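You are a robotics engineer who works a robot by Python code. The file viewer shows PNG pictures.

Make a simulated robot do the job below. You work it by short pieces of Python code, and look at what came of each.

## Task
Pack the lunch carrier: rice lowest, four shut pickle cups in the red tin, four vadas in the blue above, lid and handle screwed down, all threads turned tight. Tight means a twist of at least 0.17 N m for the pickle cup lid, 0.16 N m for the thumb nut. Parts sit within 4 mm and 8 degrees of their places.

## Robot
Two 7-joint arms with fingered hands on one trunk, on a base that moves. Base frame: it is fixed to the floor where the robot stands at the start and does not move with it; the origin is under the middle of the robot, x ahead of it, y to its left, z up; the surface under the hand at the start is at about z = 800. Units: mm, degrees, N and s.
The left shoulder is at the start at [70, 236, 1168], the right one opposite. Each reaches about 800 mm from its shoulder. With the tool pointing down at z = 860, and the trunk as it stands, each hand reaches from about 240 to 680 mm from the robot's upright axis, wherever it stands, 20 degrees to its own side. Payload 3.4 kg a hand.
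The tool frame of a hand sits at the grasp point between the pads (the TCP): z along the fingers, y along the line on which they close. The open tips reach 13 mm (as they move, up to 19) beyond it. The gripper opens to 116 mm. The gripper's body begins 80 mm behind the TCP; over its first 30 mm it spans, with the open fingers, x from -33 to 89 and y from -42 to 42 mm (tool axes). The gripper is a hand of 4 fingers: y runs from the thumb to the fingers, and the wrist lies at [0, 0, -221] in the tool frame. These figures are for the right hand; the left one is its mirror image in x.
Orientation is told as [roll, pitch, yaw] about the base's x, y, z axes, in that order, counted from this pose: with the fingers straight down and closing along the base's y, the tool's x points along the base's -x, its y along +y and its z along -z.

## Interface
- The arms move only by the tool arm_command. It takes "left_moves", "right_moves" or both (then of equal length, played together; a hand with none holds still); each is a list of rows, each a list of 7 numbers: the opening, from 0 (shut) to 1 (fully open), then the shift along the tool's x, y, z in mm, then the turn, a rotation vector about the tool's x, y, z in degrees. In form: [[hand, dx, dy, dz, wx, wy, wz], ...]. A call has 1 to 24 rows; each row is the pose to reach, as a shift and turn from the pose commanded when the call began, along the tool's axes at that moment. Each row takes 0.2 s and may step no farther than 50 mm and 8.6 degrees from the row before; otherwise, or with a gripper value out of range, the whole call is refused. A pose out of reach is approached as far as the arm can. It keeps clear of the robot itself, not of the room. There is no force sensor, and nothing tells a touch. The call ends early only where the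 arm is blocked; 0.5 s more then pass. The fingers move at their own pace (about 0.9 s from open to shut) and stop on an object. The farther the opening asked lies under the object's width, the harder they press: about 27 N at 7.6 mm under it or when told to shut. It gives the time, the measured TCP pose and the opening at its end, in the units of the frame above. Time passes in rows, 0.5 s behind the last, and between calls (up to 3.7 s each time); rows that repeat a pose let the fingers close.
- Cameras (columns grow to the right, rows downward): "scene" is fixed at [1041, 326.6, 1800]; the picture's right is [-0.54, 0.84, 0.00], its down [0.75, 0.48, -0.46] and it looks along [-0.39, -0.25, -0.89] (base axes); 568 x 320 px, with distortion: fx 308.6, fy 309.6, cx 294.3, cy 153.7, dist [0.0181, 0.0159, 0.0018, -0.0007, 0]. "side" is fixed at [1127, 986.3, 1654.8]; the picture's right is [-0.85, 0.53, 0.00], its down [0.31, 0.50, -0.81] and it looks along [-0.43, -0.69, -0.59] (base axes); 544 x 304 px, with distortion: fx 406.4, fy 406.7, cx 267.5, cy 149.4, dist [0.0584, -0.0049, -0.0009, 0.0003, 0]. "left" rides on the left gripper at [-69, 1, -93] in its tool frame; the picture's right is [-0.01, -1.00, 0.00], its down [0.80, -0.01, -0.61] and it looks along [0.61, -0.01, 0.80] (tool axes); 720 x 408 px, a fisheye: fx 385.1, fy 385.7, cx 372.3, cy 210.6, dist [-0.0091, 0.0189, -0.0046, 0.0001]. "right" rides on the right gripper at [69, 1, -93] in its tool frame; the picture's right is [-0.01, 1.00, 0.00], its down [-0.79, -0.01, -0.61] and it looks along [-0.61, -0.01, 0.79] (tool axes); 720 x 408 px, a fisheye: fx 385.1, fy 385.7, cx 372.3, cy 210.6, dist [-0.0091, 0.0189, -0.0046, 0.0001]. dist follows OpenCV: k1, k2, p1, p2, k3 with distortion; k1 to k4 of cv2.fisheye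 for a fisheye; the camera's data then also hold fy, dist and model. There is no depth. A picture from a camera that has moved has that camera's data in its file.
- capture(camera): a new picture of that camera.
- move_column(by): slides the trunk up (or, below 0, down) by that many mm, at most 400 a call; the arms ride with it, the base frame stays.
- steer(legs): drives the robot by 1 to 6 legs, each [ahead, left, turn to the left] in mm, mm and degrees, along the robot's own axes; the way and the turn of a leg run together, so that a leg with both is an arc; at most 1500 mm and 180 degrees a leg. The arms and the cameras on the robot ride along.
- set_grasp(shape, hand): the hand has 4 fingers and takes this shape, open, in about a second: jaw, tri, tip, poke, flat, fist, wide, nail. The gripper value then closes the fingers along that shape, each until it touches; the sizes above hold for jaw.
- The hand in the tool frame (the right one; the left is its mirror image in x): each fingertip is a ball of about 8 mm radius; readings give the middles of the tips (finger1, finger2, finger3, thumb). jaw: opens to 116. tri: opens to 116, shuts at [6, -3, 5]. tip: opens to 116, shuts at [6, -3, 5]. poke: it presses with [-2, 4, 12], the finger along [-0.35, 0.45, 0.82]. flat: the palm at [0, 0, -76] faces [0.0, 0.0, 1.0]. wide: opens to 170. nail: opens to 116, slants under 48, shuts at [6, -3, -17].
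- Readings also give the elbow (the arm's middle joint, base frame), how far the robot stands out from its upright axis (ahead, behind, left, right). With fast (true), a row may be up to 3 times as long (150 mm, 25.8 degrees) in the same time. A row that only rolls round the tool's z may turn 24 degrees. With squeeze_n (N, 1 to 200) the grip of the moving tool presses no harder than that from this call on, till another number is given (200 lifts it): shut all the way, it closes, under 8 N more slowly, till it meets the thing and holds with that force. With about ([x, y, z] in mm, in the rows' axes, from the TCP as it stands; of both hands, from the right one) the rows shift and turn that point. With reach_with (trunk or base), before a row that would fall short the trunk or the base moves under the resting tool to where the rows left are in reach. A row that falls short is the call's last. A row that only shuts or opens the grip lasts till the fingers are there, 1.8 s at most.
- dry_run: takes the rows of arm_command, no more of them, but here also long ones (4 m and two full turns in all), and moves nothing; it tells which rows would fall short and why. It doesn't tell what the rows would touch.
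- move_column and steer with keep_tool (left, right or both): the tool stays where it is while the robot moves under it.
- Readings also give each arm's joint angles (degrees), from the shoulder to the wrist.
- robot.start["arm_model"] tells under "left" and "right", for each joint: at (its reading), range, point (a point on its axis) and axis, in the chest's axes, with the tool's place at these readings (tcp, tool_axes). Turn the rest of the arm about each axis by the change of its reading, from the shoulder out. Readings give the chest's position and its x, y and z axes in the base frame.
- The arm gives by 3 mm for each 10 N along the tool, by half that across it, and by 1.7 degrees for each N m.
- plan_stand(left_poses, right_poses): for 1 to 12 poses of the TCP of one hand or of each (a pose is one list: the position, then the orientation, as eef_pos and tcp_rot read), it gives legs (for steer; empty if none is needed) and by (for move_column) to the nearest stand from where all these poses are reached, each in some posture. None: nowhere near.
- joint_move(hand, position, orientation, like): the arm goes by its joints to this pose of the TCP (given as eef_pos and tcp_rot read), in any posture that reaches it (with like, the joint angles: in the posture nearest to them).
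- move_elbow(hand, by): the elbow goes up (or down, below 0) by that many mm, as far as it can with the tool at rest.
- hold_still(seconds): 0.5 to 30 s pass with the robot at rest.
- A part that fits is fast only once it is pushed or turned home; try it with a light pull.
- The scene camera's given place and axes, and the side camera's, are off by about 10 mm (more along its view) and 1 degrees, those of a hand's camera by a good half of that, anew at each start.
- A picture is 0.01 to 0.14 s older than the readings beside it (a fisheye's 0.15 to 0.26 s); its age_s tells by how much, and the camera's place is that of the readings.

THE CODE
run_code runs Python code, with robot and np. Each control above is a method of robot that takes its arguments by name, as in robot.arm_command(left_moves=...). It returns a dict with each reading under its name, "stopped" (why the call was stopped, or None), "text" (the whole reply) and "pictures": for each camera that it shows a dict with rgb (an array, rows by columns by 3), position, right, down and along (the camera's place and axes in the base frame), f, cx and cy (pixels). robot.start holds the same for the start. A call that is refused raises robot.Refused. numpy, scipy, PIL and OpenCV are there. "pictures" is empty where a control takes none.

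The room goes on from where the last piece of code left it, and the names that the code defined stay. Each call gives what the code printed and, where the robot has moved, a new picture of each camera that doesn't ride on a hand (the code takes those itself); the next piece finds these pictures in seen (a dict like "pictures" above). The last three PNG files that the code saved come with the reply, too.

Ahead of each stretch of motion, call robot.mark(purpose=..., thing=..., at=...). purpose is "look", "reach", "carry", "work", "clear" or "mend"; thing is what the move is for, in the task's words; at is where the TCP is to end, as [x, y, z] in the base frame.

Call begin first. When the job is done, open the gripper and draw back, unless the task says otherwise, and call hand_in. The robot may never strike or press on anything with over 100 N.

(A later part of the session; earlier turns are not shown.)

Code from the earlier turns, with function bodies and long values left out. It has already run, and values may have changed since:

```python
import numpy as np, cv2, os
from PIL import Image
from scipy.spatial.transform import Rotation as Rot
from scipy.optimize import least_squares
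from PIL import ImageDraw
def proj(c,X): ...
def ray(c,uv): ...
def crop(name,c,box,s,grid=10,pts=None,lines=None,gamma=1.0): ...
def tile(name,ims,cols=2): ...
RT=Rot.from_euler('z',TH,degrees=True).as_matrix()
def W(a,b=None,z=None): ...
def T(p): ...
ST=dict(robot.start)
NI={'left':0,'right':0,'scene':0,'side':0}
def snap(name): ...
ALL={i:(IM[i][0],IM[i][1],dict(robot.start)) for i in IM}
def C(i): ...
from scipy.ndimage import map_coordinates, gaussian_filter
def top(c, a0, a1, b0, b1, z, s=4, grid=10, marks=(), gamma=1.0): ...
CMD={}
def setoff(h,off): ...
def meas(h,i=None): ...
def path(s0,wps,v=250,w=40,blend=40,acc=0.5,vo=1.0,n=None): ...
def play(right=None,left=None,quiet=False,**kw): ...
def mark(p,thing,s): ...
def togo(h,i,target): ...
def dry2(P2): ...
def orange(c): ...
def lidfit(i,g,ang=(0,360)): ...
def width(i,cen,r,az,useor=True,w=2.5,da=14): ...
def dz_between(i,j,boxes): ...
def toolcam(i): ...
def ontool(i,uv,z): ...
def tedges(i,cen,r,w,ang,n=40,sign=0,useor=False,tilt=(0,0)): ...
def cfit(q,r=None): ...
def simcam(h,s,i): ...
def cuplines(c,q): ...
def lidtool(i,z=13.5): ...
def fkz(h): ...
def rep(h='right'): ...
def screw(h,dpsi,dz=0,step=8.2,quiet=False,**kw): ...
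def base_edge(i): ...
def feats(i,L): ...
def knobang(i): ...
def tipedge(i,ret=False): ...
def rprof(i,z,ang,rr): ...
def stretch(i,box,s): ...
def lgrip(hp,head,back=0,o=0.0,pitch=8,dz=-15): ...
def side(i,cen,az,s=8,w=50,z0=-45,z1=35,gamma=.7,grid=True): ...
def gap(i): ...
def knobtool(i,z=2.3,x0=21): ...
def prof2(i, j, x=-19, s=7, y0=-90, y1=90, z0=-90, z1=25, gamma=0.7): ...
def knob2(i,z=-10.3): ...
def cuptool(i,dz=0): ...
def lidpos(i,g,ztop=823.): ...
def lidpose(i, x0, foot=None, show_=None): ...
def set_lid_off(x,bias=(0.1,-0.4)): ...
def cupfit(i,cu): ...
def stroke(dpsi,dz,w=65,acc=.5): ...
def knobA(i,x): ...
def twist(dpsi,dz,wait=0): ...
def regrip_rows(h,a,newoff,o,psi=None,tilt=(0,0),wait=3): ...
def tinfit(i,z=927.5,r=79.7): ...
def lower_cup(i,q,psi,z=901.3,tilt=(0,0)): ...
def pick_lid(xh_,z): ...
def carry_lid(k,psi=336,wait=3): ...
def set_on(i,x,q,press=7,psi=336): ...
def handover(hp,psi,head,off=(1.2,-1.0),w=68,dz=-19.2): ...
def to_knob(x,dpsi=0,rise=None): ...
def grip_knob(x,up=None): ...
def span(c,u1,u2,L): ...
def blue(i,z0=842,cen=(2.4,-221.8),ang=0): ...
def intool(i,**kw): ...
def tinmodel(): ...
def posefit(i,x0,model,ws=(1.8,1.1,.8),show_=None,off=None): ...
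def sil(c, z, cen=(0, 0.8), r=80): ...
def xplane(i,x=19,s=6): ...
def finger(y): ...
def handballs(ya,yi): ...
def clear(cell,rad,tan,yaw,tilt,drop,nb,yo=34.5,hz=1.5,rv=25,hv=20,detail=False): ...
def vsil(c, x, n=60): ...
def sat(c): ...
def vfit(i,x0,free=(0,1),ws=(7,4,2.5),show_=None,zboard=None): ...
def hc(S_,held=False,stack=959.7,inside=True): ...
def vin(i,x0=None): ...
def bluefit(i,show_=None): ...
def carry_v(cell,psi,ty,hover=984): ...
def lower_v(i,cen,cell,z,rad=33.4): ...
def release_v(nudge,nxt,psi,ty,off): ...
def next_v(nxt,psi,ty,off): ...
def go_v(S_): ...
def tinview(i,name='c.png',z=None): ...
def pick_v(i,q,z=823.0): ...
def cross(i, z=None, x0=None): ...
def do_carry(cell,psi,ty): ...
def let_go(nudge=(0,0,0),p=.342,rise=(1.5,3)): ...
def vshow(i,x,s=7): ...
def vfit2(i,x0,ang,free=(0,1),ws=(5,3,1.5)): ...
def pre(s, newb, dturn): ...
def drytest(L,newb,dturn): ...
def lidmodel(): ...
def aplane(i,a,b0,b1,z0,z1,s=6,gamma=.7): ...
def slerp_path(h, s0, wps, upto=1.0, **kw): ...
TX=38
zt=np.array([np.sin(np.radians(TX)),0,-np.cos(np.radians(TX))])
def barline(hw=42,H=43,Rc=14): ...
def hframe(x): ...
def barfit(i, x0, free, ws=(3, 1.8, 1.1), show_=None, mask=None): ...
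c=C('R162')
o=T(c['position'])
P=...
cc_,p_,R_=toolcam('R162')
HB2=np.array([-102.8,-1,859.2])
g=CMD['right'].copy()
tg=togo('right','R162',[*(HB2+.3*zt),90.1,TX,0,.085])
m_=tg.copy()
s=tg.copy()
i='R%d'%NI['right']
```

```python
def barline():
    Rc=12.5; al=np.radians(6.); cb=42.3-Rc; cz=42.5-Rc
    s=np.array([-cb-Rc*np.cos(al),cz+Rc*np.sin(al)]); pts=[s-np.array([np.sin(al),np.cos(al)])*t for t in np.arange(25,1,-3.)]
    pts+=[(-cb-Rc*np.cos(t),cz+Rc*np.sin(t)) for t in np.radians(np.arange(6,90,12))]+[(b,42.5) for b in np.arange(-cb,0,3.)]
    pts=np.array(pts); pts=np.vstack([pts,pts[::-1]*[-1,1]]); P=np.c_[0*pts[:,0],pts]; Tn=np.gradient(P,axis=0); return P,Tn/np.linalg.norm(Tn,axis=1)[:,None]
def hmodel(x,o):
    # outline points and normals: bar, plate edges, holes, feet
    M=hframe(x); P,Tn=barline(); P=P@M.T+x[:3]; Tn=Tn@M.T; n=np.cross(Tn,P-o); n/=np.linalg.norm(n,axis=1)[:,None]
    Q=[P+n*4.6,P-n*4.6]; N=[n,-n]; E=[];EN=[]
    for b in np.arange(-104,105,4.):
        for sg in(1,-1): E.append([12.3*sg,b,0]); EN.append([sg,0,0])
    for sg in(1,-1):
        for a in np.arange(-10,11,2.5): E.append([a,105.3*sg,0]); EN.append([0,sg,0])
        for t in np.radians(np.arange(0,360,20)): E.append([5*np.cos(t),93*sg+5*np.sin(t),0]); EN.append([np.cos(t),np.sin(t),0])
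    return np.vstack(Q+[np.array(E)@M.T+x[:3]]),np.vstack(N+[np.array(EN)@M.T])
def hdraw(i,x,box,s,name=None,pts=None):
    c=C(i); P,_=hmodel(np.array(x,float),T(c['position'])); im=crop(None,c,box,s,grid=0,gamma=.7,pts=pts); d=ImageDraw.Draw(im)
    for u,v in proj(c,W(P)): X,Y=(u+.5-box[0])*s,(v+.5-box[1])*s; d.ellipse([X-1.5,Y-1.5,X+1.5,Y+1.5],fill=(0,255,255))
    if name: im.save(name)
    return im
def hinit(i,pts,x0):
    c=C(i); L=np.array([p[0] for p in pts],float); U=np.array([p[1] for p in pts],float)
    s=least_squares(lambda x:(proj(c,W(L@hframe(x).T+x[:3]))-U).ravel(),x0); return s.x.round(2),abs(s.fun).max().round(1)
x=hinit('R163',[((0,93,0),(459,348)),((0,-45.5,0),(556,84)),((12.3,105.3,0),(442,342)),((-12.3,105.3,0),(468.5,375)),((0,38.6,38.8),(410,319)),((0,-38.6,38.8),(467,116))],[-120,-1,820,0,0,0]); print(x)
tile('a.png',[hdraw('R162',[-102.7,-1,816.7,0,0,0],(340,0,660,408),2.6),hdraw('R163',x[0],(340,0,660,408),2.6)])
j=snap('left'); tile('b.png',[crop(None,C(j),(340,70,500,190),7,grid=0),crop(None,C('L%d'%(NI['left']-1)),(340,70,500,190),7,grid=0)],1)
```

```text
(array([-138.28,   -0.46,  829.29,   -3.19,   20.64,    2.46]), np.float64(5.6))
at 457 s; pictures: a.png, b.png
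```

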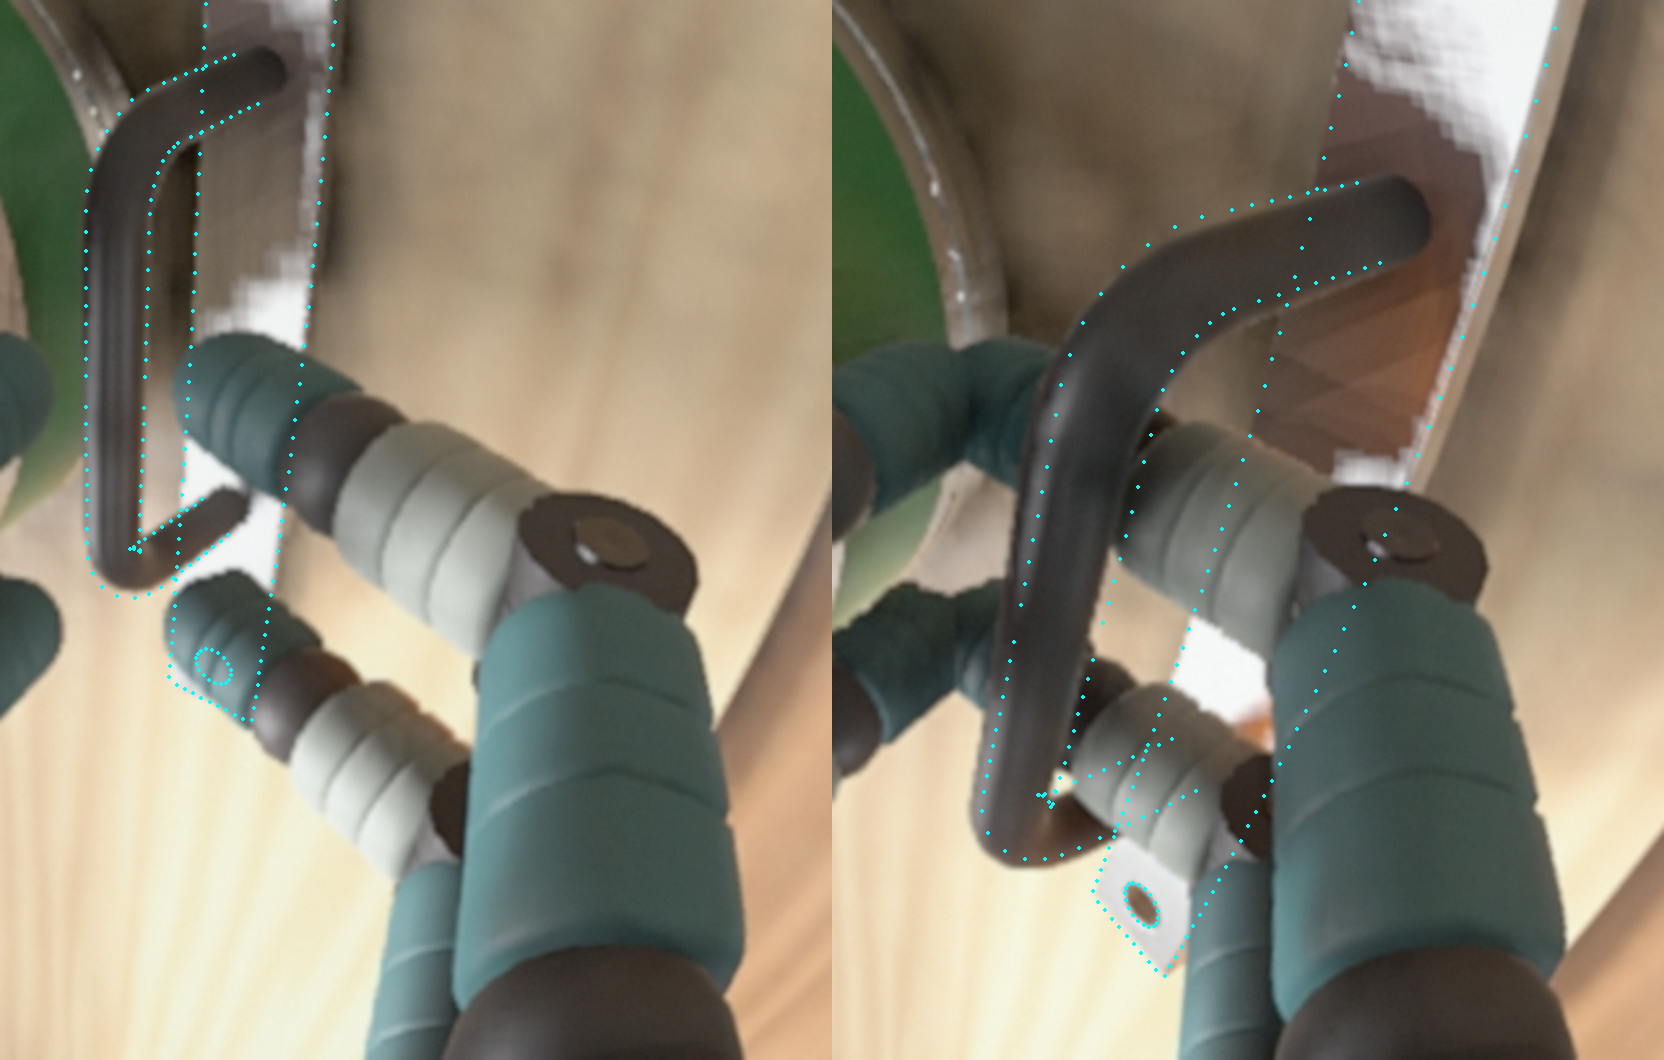

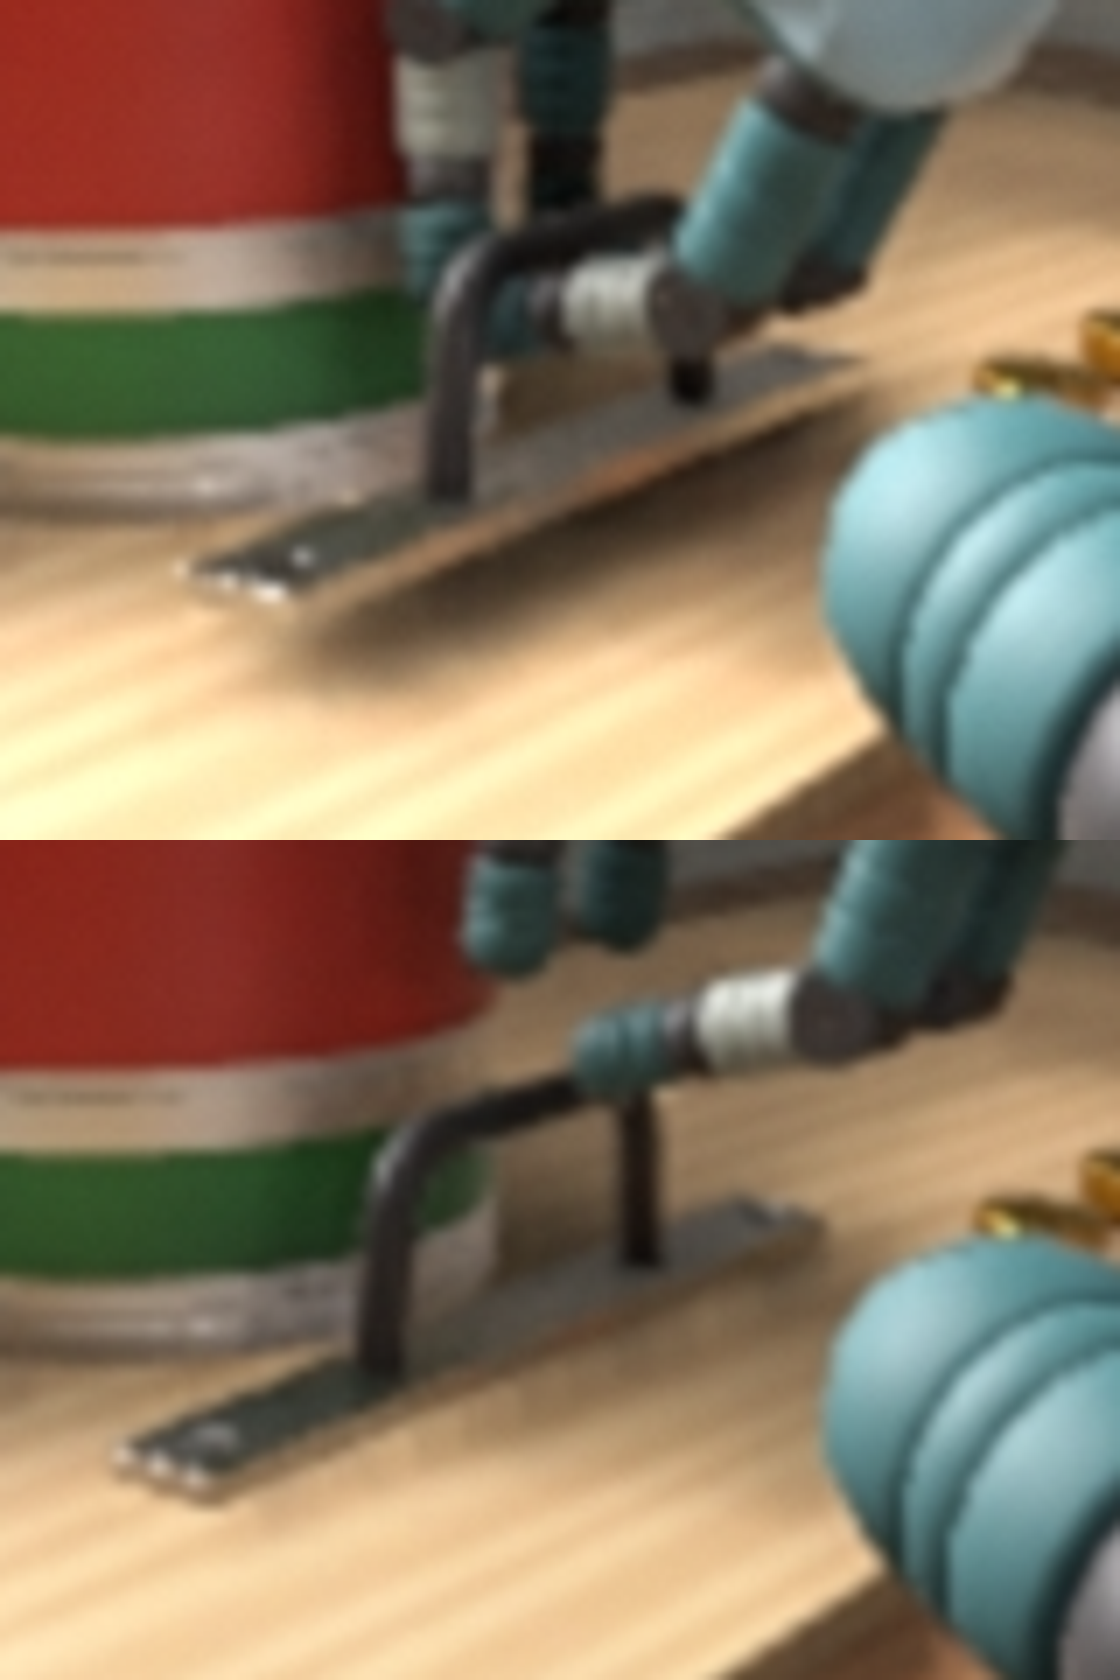

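```python
i=snap('right'); i2=snap('right'); print(ALL[i][2]['clock'],ST['clock'],np.abs(C(i)['rgb'].astype(float)-C(i2)['rgb']).mean(),np.abs(C(i)['rgb'].astype(float)-C('R163')['rgb']).mean())
crop('a.png',C(i),(340,0,660,408),3.3,grid=20,gamma=.7)
```

```text
456.2 456.2 1.2752008442265794 12.773467002541757
at 457 s; pictures: a.png
```

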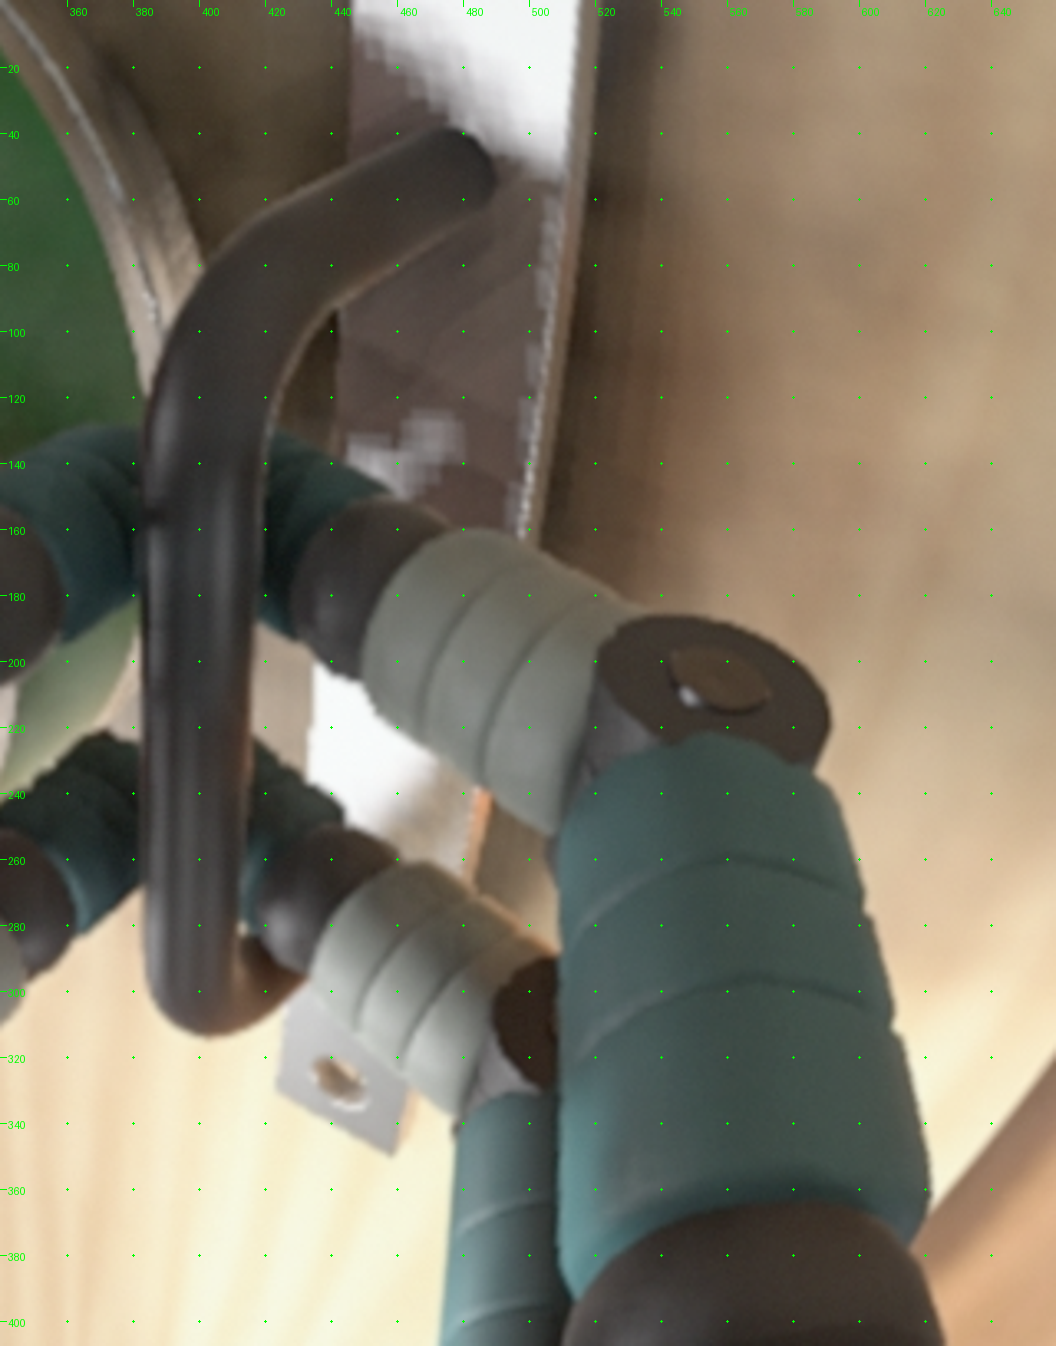

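```python
def hidden(i,P,y=6.,margin=1.5):
    c,p,R=toolcam(i); o=np.array(c['position']); F=[]
    B=handballs(y,y); B=np.vstack([B,(B[:-1]+B[1:])[np.linalg.norm(B[:-1,:3]-B[1:,:3],axis=1)<12]/2]); Q=p+B[:,:3]@R.T
    D=W(P)-o; L=np.linalg.norm(D,axis=1); D/=L[:,None]; t=(Q-o)@D.T; d=np.sqrt(np.maximum(((Q-o)**2).sum(1)[:,None]-t*t,0))
    return ((d<B[:,3:4]+margin)&(t<L[None]-3)).any(0)
def hfit(i,x0,free=range(6),ws=(2.5,1.5,.9),show_=None):
    c=C(i); o=T(c['position']); x=np.array(x0,float); free=list(free); img=gaussian_filter((c['rgb']/255.)**.6,(.6,.6,0))
    for w in ws:
        P,nn=hmodel(x,o); rr=np.arange(-w,w,.05); uv=proj(c,W((P[:,None]+nn[:,None]*rr[None,:,None]).reshape(-1,3)))
        V=np.stack([map_coordinates(img[...,k],[uv[:,1],uv[:,0]],order=3,mode='nearest') for k in range(3)],-1).reshape(len(P),-1,3); g=np.linalg.norm(np.gradient(V,axis=1),axis=2); kk=g.argmax(1); U=uv.reshape(len(P),-1,2)[np.arange(len(P)),kk]
        ok=(kk>1)&(kk<len(rr)-2)&(U[:,1]>2)&(U[:,1]<405)&(g.max(1)>.0015)&~hidden(i,P)
        tn=np.cross(nn,np.where(np.arange(len(P))[:,None]<2*len(barline()[0]),(P-o)/np.linalg.norm(P-o,axis=1)[:,None],hframe(x)[:,2])); t_=proj(c,W(P+tn*.1))-proj(c,W(P)); t_/=np.linalg.norm(t_,axis=1)[:,None]; n_=np.c_[-t_[:,1],t_[:,0]]
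        def f(y):
            z=x.copy(); z[free]=y; return ((proj(c,W(hmodel(z,o)[0]))-U)*n_).sum(1)[ok]
        s=least_squares(f,x[free],loss='cauchy',f_scale=.7); x[free]=s.x
    if show_: hdraw(i,x,(330,0,560,380),3.4,show_,pts=U[ok])
    M=hframe(x); print(i,'handle',x.round(2),'res',np.median(abs(s.fun)).round(2),ok.sum(),'holes',(x[:3]+M@[0,93,0]).round(1),(x[:3]-M@[0,93,0]).round(1),'bar',(x[:3]+M@[0,0,42.5]).round(1)); return x
i='R%d'%NI['right']
x=hinit(i,[((0,93,0),(442,327.5)),((0,-45.5,0),(475,54)),((12.3,105.3,0),(423,328)),((-12.3,105.3,0),(458.5,350)),((0,38.6,38.8),(401,299)),((0,-38.6,38.8),(418,92))],[-115,-1,825,0,0,0]); print(x)
xh=hfit(i,x[0],show_='a.png'); hfit('R162',[-102.7,-1,816.7,0,0,0],show_='b.png')
cc_,p_,R_=toolcam(i); print((W(xh[:3]+hframe(xh)@[0,0,42.5])-p_)@R_, meas('right',i)[0])
```

```text
(array([-112.68,   -0.52,  820.71,    3.04,    1.31,    3.38]), np.float64(3.7))
R165 handle [-114.     -1.2   823.58    2.76    2.04    1.81] res 0.68 106 holes [-118.4   91.7  826.5] [-109.6  -94.   820.6] bar [-112.4   -2.5  866. ]
R162 handle [-101.91   -0.49  815.69    0.31   -0.69    1.1 ] res 0.41 85 holes [-102.4   92.5  817.5] [-101.4  -93.5  813.9] bar [-102.4   -1.3  858.2]
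[ 0.5   4.54 -7.99] [-101.03   -1.93  858.84   90.11   38.07   -0.03]
at 457 s; pictures: a.png, b.png
```

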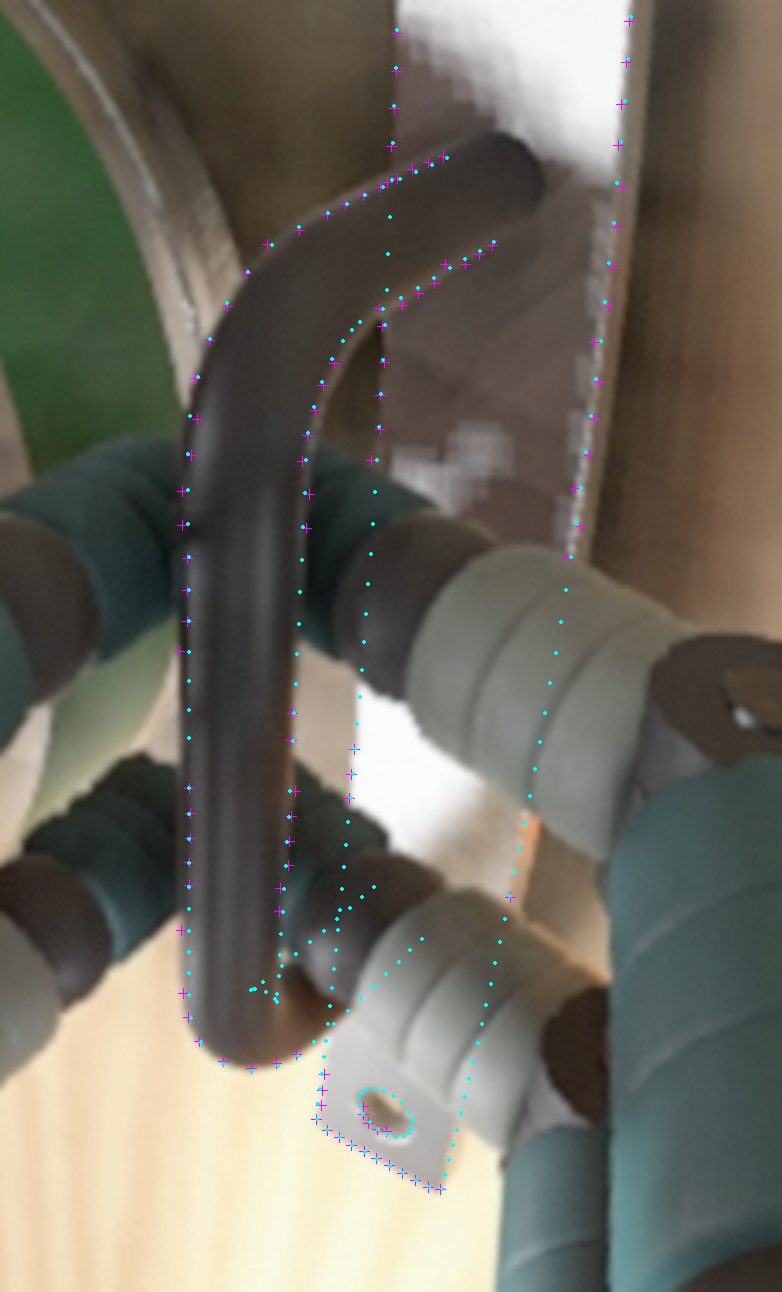

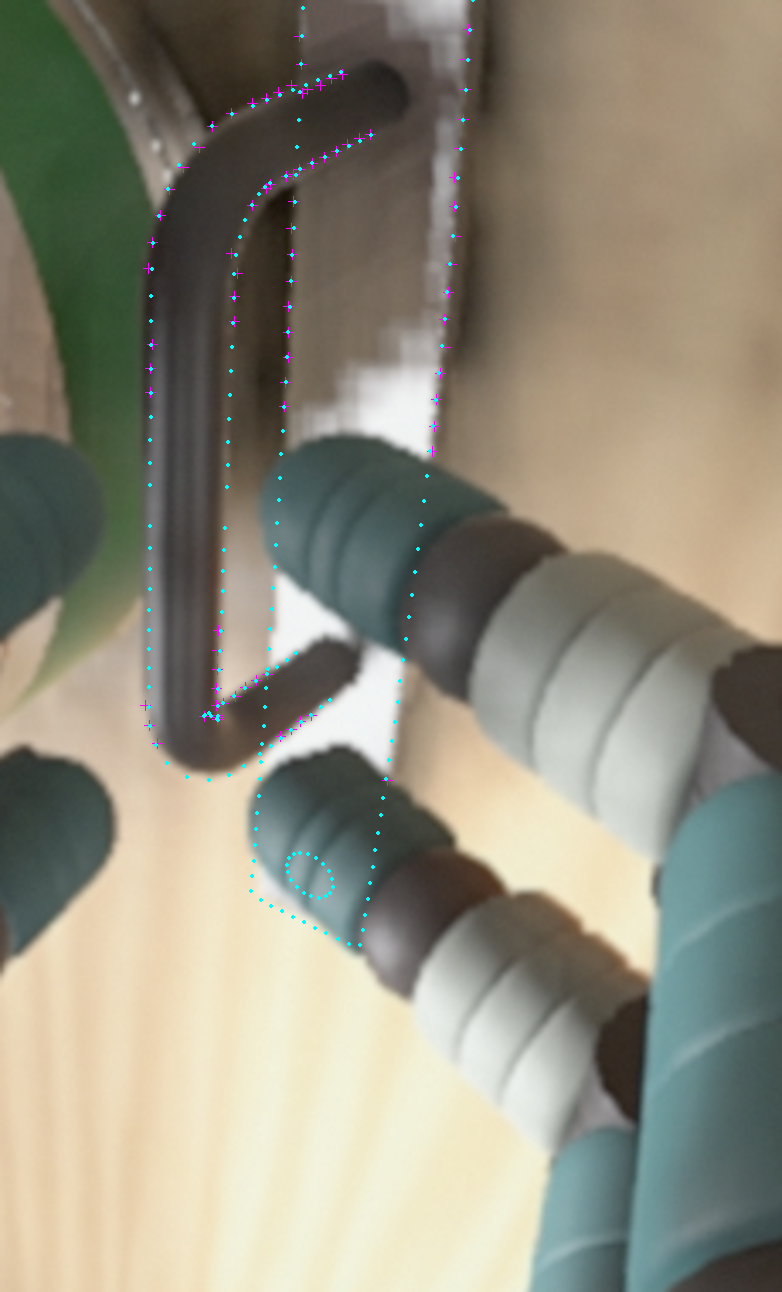

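```python
off=(W(xh[:3]+[-.5,0,.8])-p_)@R_; print(off); setoff('right',off); g=CMD['right'].copy(); print(g)
tg=togo('right',i,[.3,1.0,1021,90.1-2.0,TX,0,0]); tg[4:]=[TX,0,0]; print(tg)
S_=path(g,[[g[0]-3,g[1]+6,1024,89],[tg[0],tg[1],1023,tg[3]],tg],v=140,w=40,blend=[35,2],acc=.8)
gl=CMD['left'].copy(); SL=path(gl,[[-205,335,955,-60,0,-105,.5]],v=120,w=20,acc=.6)
hc(S_[:9],stack=965,inside=False)
mark('carry','handle',[13,0,1022])
if dry2(dict(right=S_,left=SL)):
    play(right=S_,left=SL); rep(); i='R%d'%NI['right']; m=meas('right',i)[0]; xh2=hfit(i,[*m[:3],.6,2,1.8],show_='a.png')
    j=snap('left'); Image.fromarray(C(j)['rgb']).resize((1440,816)).save('b.png'); crop('c.png',C(snap('side')),(160,60,250,150),11,grid=0)
```

```text
[-0.75 31.85 23.52]
[-115.56    0.47  822.54   90.05   38.      0.      0.  ]
[  -0.76    2.66 1019.16   88.04   38.      0.      0.  ]
{'rod': (107.9, [-116.0, 1.0, 826.0]), 'wall': (6.7, [-116.0, 1.0, 826.0]), 'eye': (99.4, [-116.0, 1.0, 826.0]), 'board': (32.7, [-116.0, 1.0, 826.0])}
dry every row is in reach
right R166 t 461.1 meas [  -0.73    1.57 1019.3    88.13   38.35   -0.02] err [ 0.03 -1.09  0.14  0.09  0.35 -0.02] w 0.7 
  q [-30.5, 127.1, 28.6, 110.9, -102.5, 62.1, 82.6] elbow [-280. -253. 1312.] chest z 1171.4 
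  tips [[19.2, 6.0, 2.4], [-18.3, 7.6, 4.4], [-18.9, -2.1, 1.9], [18.8, -0.6, 0.9]]
left L75 t 461.1 meas [-203.6   335.16  955.59  -60.12   -0.09 -104.95] err [ 1.4   0.16  0.59 -0.12 -0.09  0.05] w 58.4 
  q [70.5, 28.9, -113.1, 56.6, -145.8, -75.7, -44.9] elbow [-561.  502. 1074.] chest z 1171.4 
  tips [[-19.1, 38.6, 5.3], [18.9, 37.0, 4.7], [18.6, -38.1, 3.7], [-18.5, -37.1, 5.0]]
  cmd [  -0.76    2.66 1019.16   88.04   38.      0.      0.  ] read [  -3.13    2.8  1020.12   88.2    38.2    -0.  ] fk [  -4.4    1.8 1021.8] [90.0, -250.0]
R166 handle [  -1.41   -2.73 1025.11   -2.7    -0.84   -1.75] res 0.58 102 holes [   3.    90.1 1022.3] [  -5.8  -95.6 1027.9] bar [  -2.    -1.4 1067.6]
at 461 s; pictures: scene, side, a.png, b.png, c.png
```

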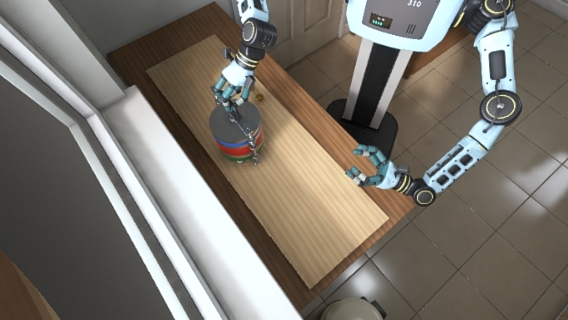

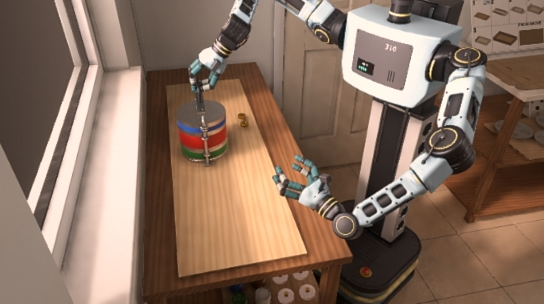

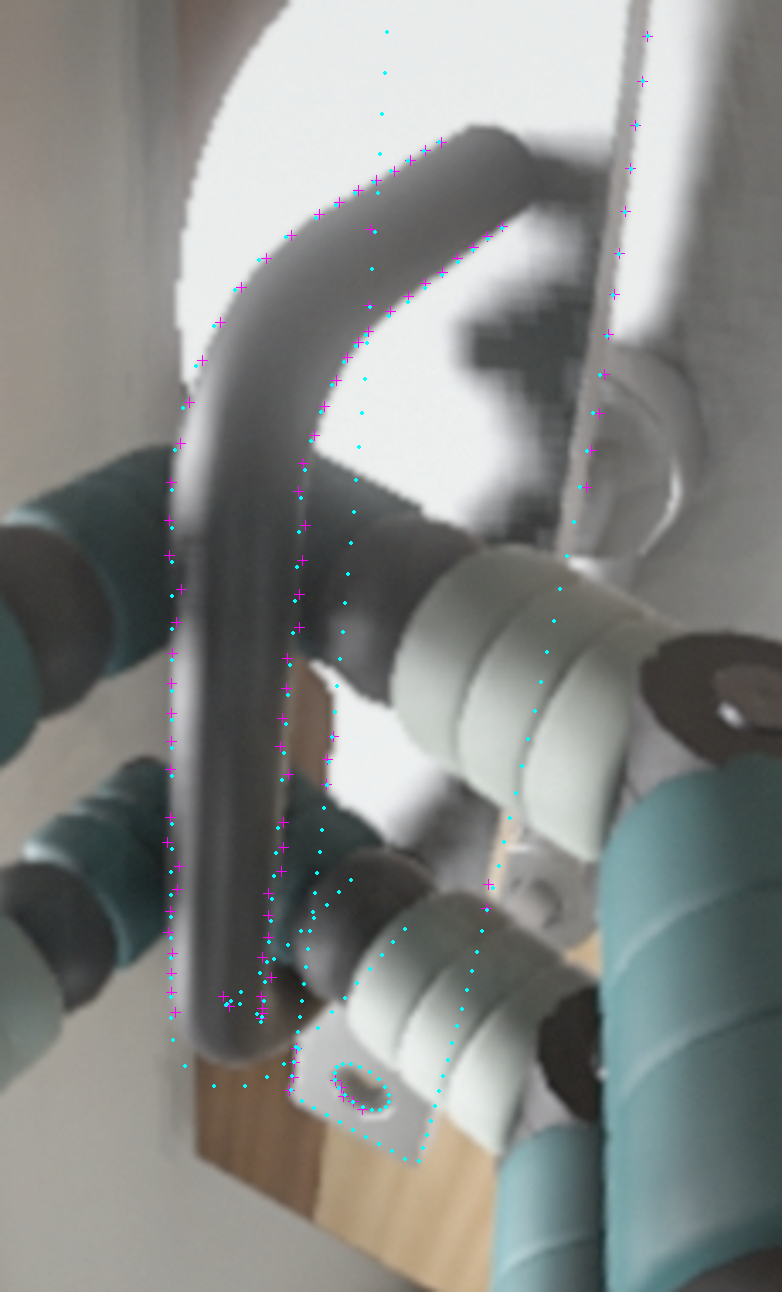

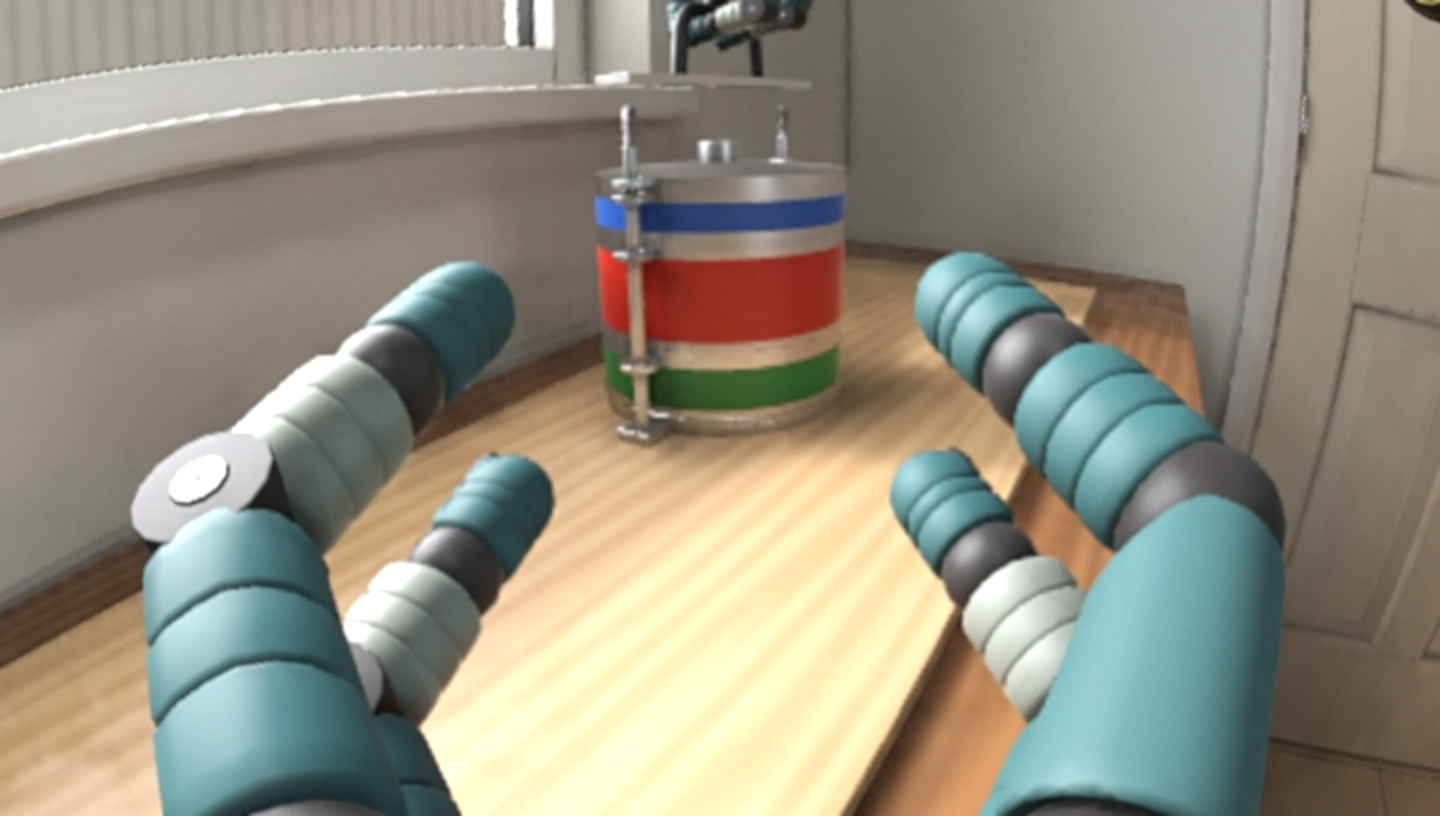

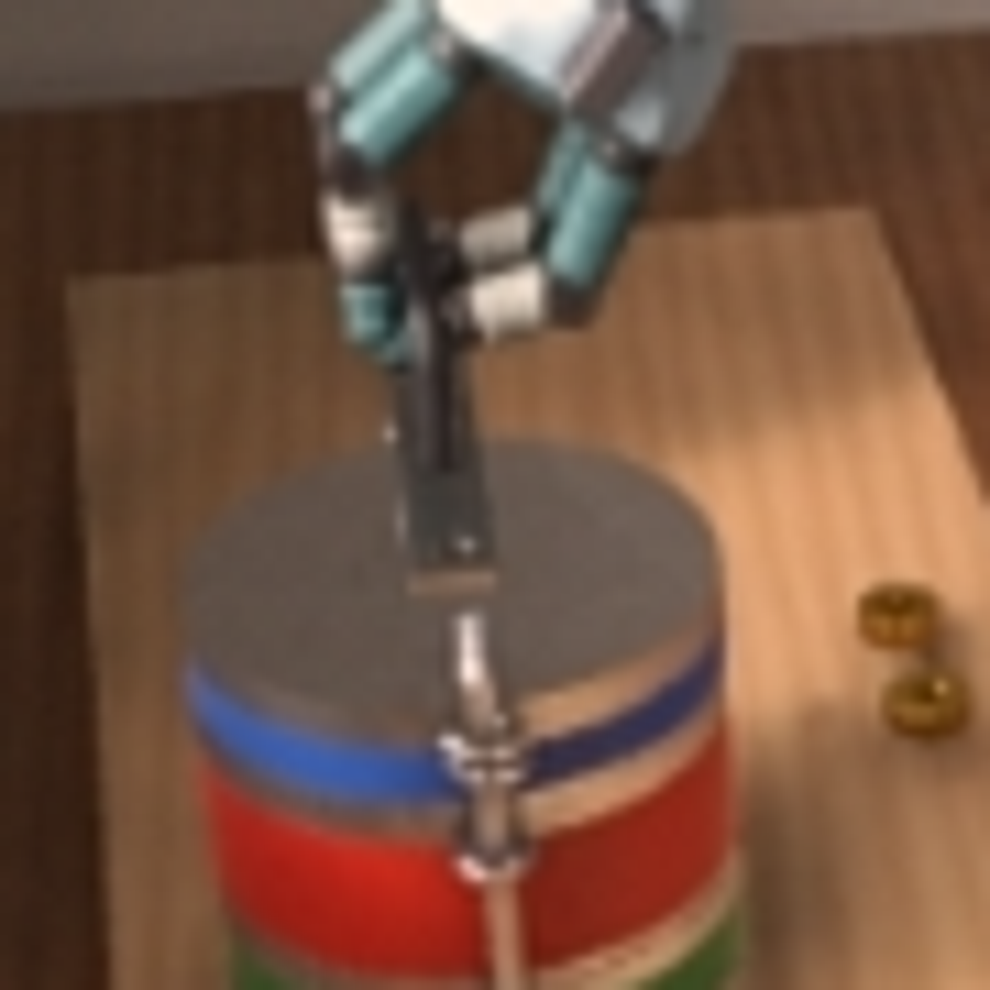

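```python
import inspect
iR=snap('right'); iL=snap('left'); iS=snap('side'); iC=snap('scene')
print(iR,iL,iS,iC)
crop('a.png',C(iR),(0,0,720,408),2,grid=0,gamma=.7)
crop('b.png',C(iL),(0,0,720,408),2,grid=0,gamma=.7)
```

```text
R167 L77 D16 S5
at 461 s; pictures: a.png, b.png
```

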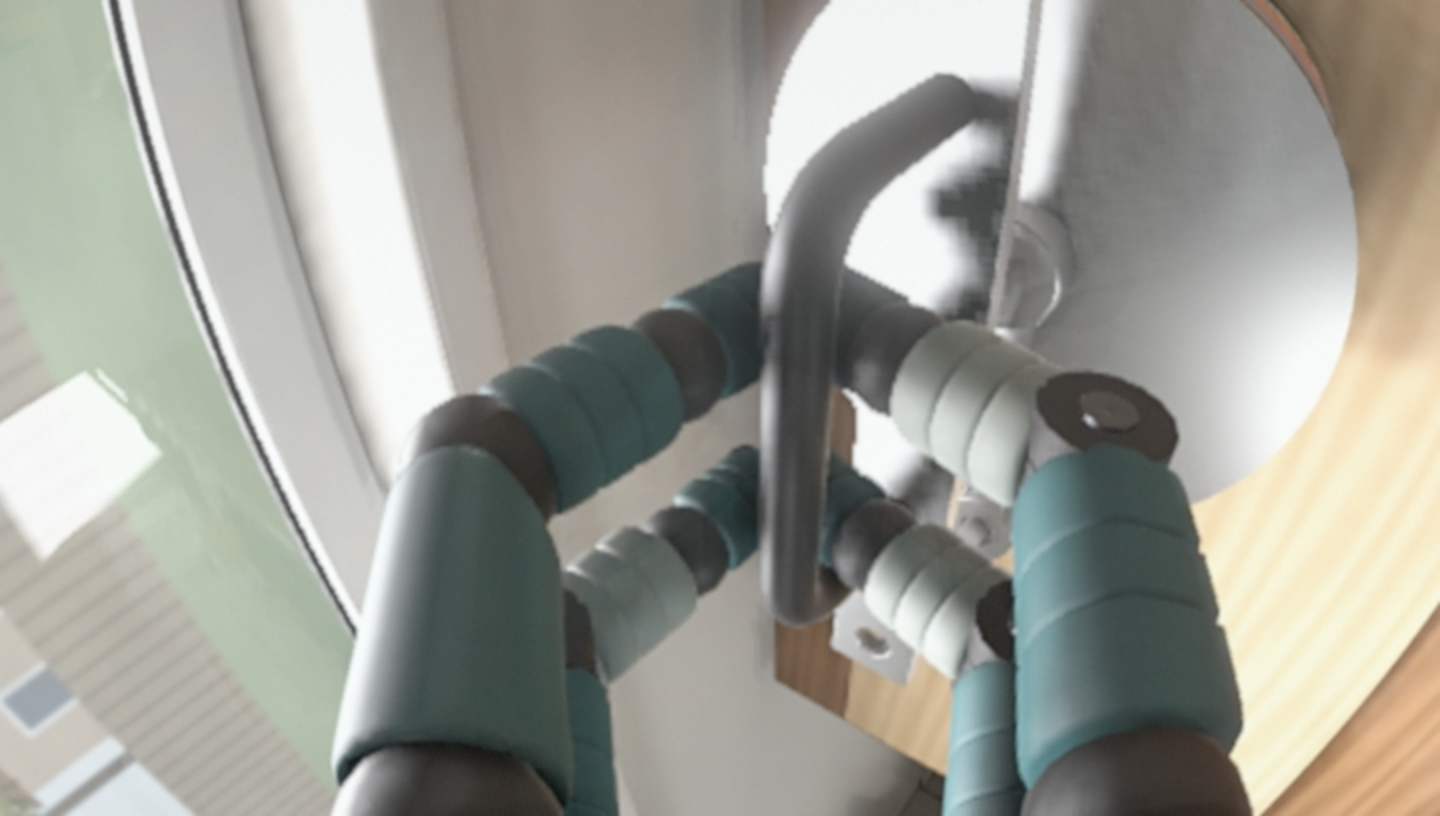

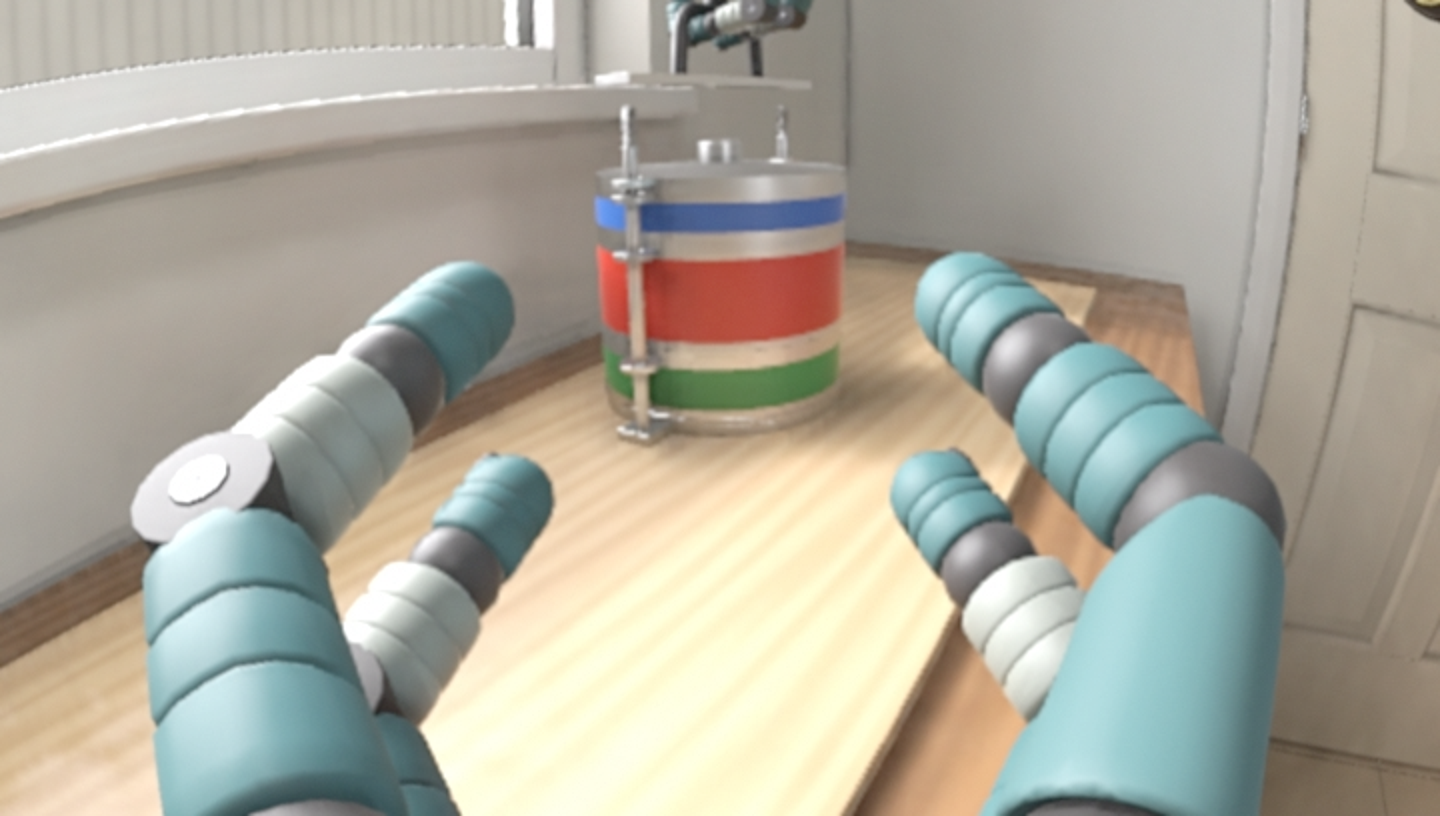

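```python
rods=np.array([[0.7,-92.3,1004.5],[-0.4,93.7,1004.5]])
for i in ['L77','D16','S5','R167']:
    print(i,T(C(i)['position']).round(1),proj(C(i),W(rods)).round(1))
crop('a.png',C('L77'),(285,0,425,100),10,grid=10,gamma=1.0,pts=proj(C('L77'),W(rods)))
u=proj(C('D16'),W(rods)).mean(0).astype(int)
crop('b.png',C('D16'),(u[0]-60,u[1]-45,u[0]+60,u[1]+40),11,grid=10,gamma=1.0,pts=proj(C('D16'),W(rods)))
crop('c.png',C('R167'),(400,220,530,360),8,grid=10,gamma=.8,pts=proj(C('R167'),W(rods)))
```

```text
L77 [-261.5  429.5  999.7] [[390.   56.1]
 [312.9  56.5]]
D16 [  47.4 1178.8 1652.8] [[196.3  87.4]
 [202.1 115.1]]
S5 [ 179.7  533.  1787.2] [[215.   92.8]
 [249.5 132.8]]
R167 [ -50.5  -72.9 1137.3] [[495.3 -83.4]
 [456.9 305.2]]
at 461 s; pictures: a.png, b.png, c.png
```

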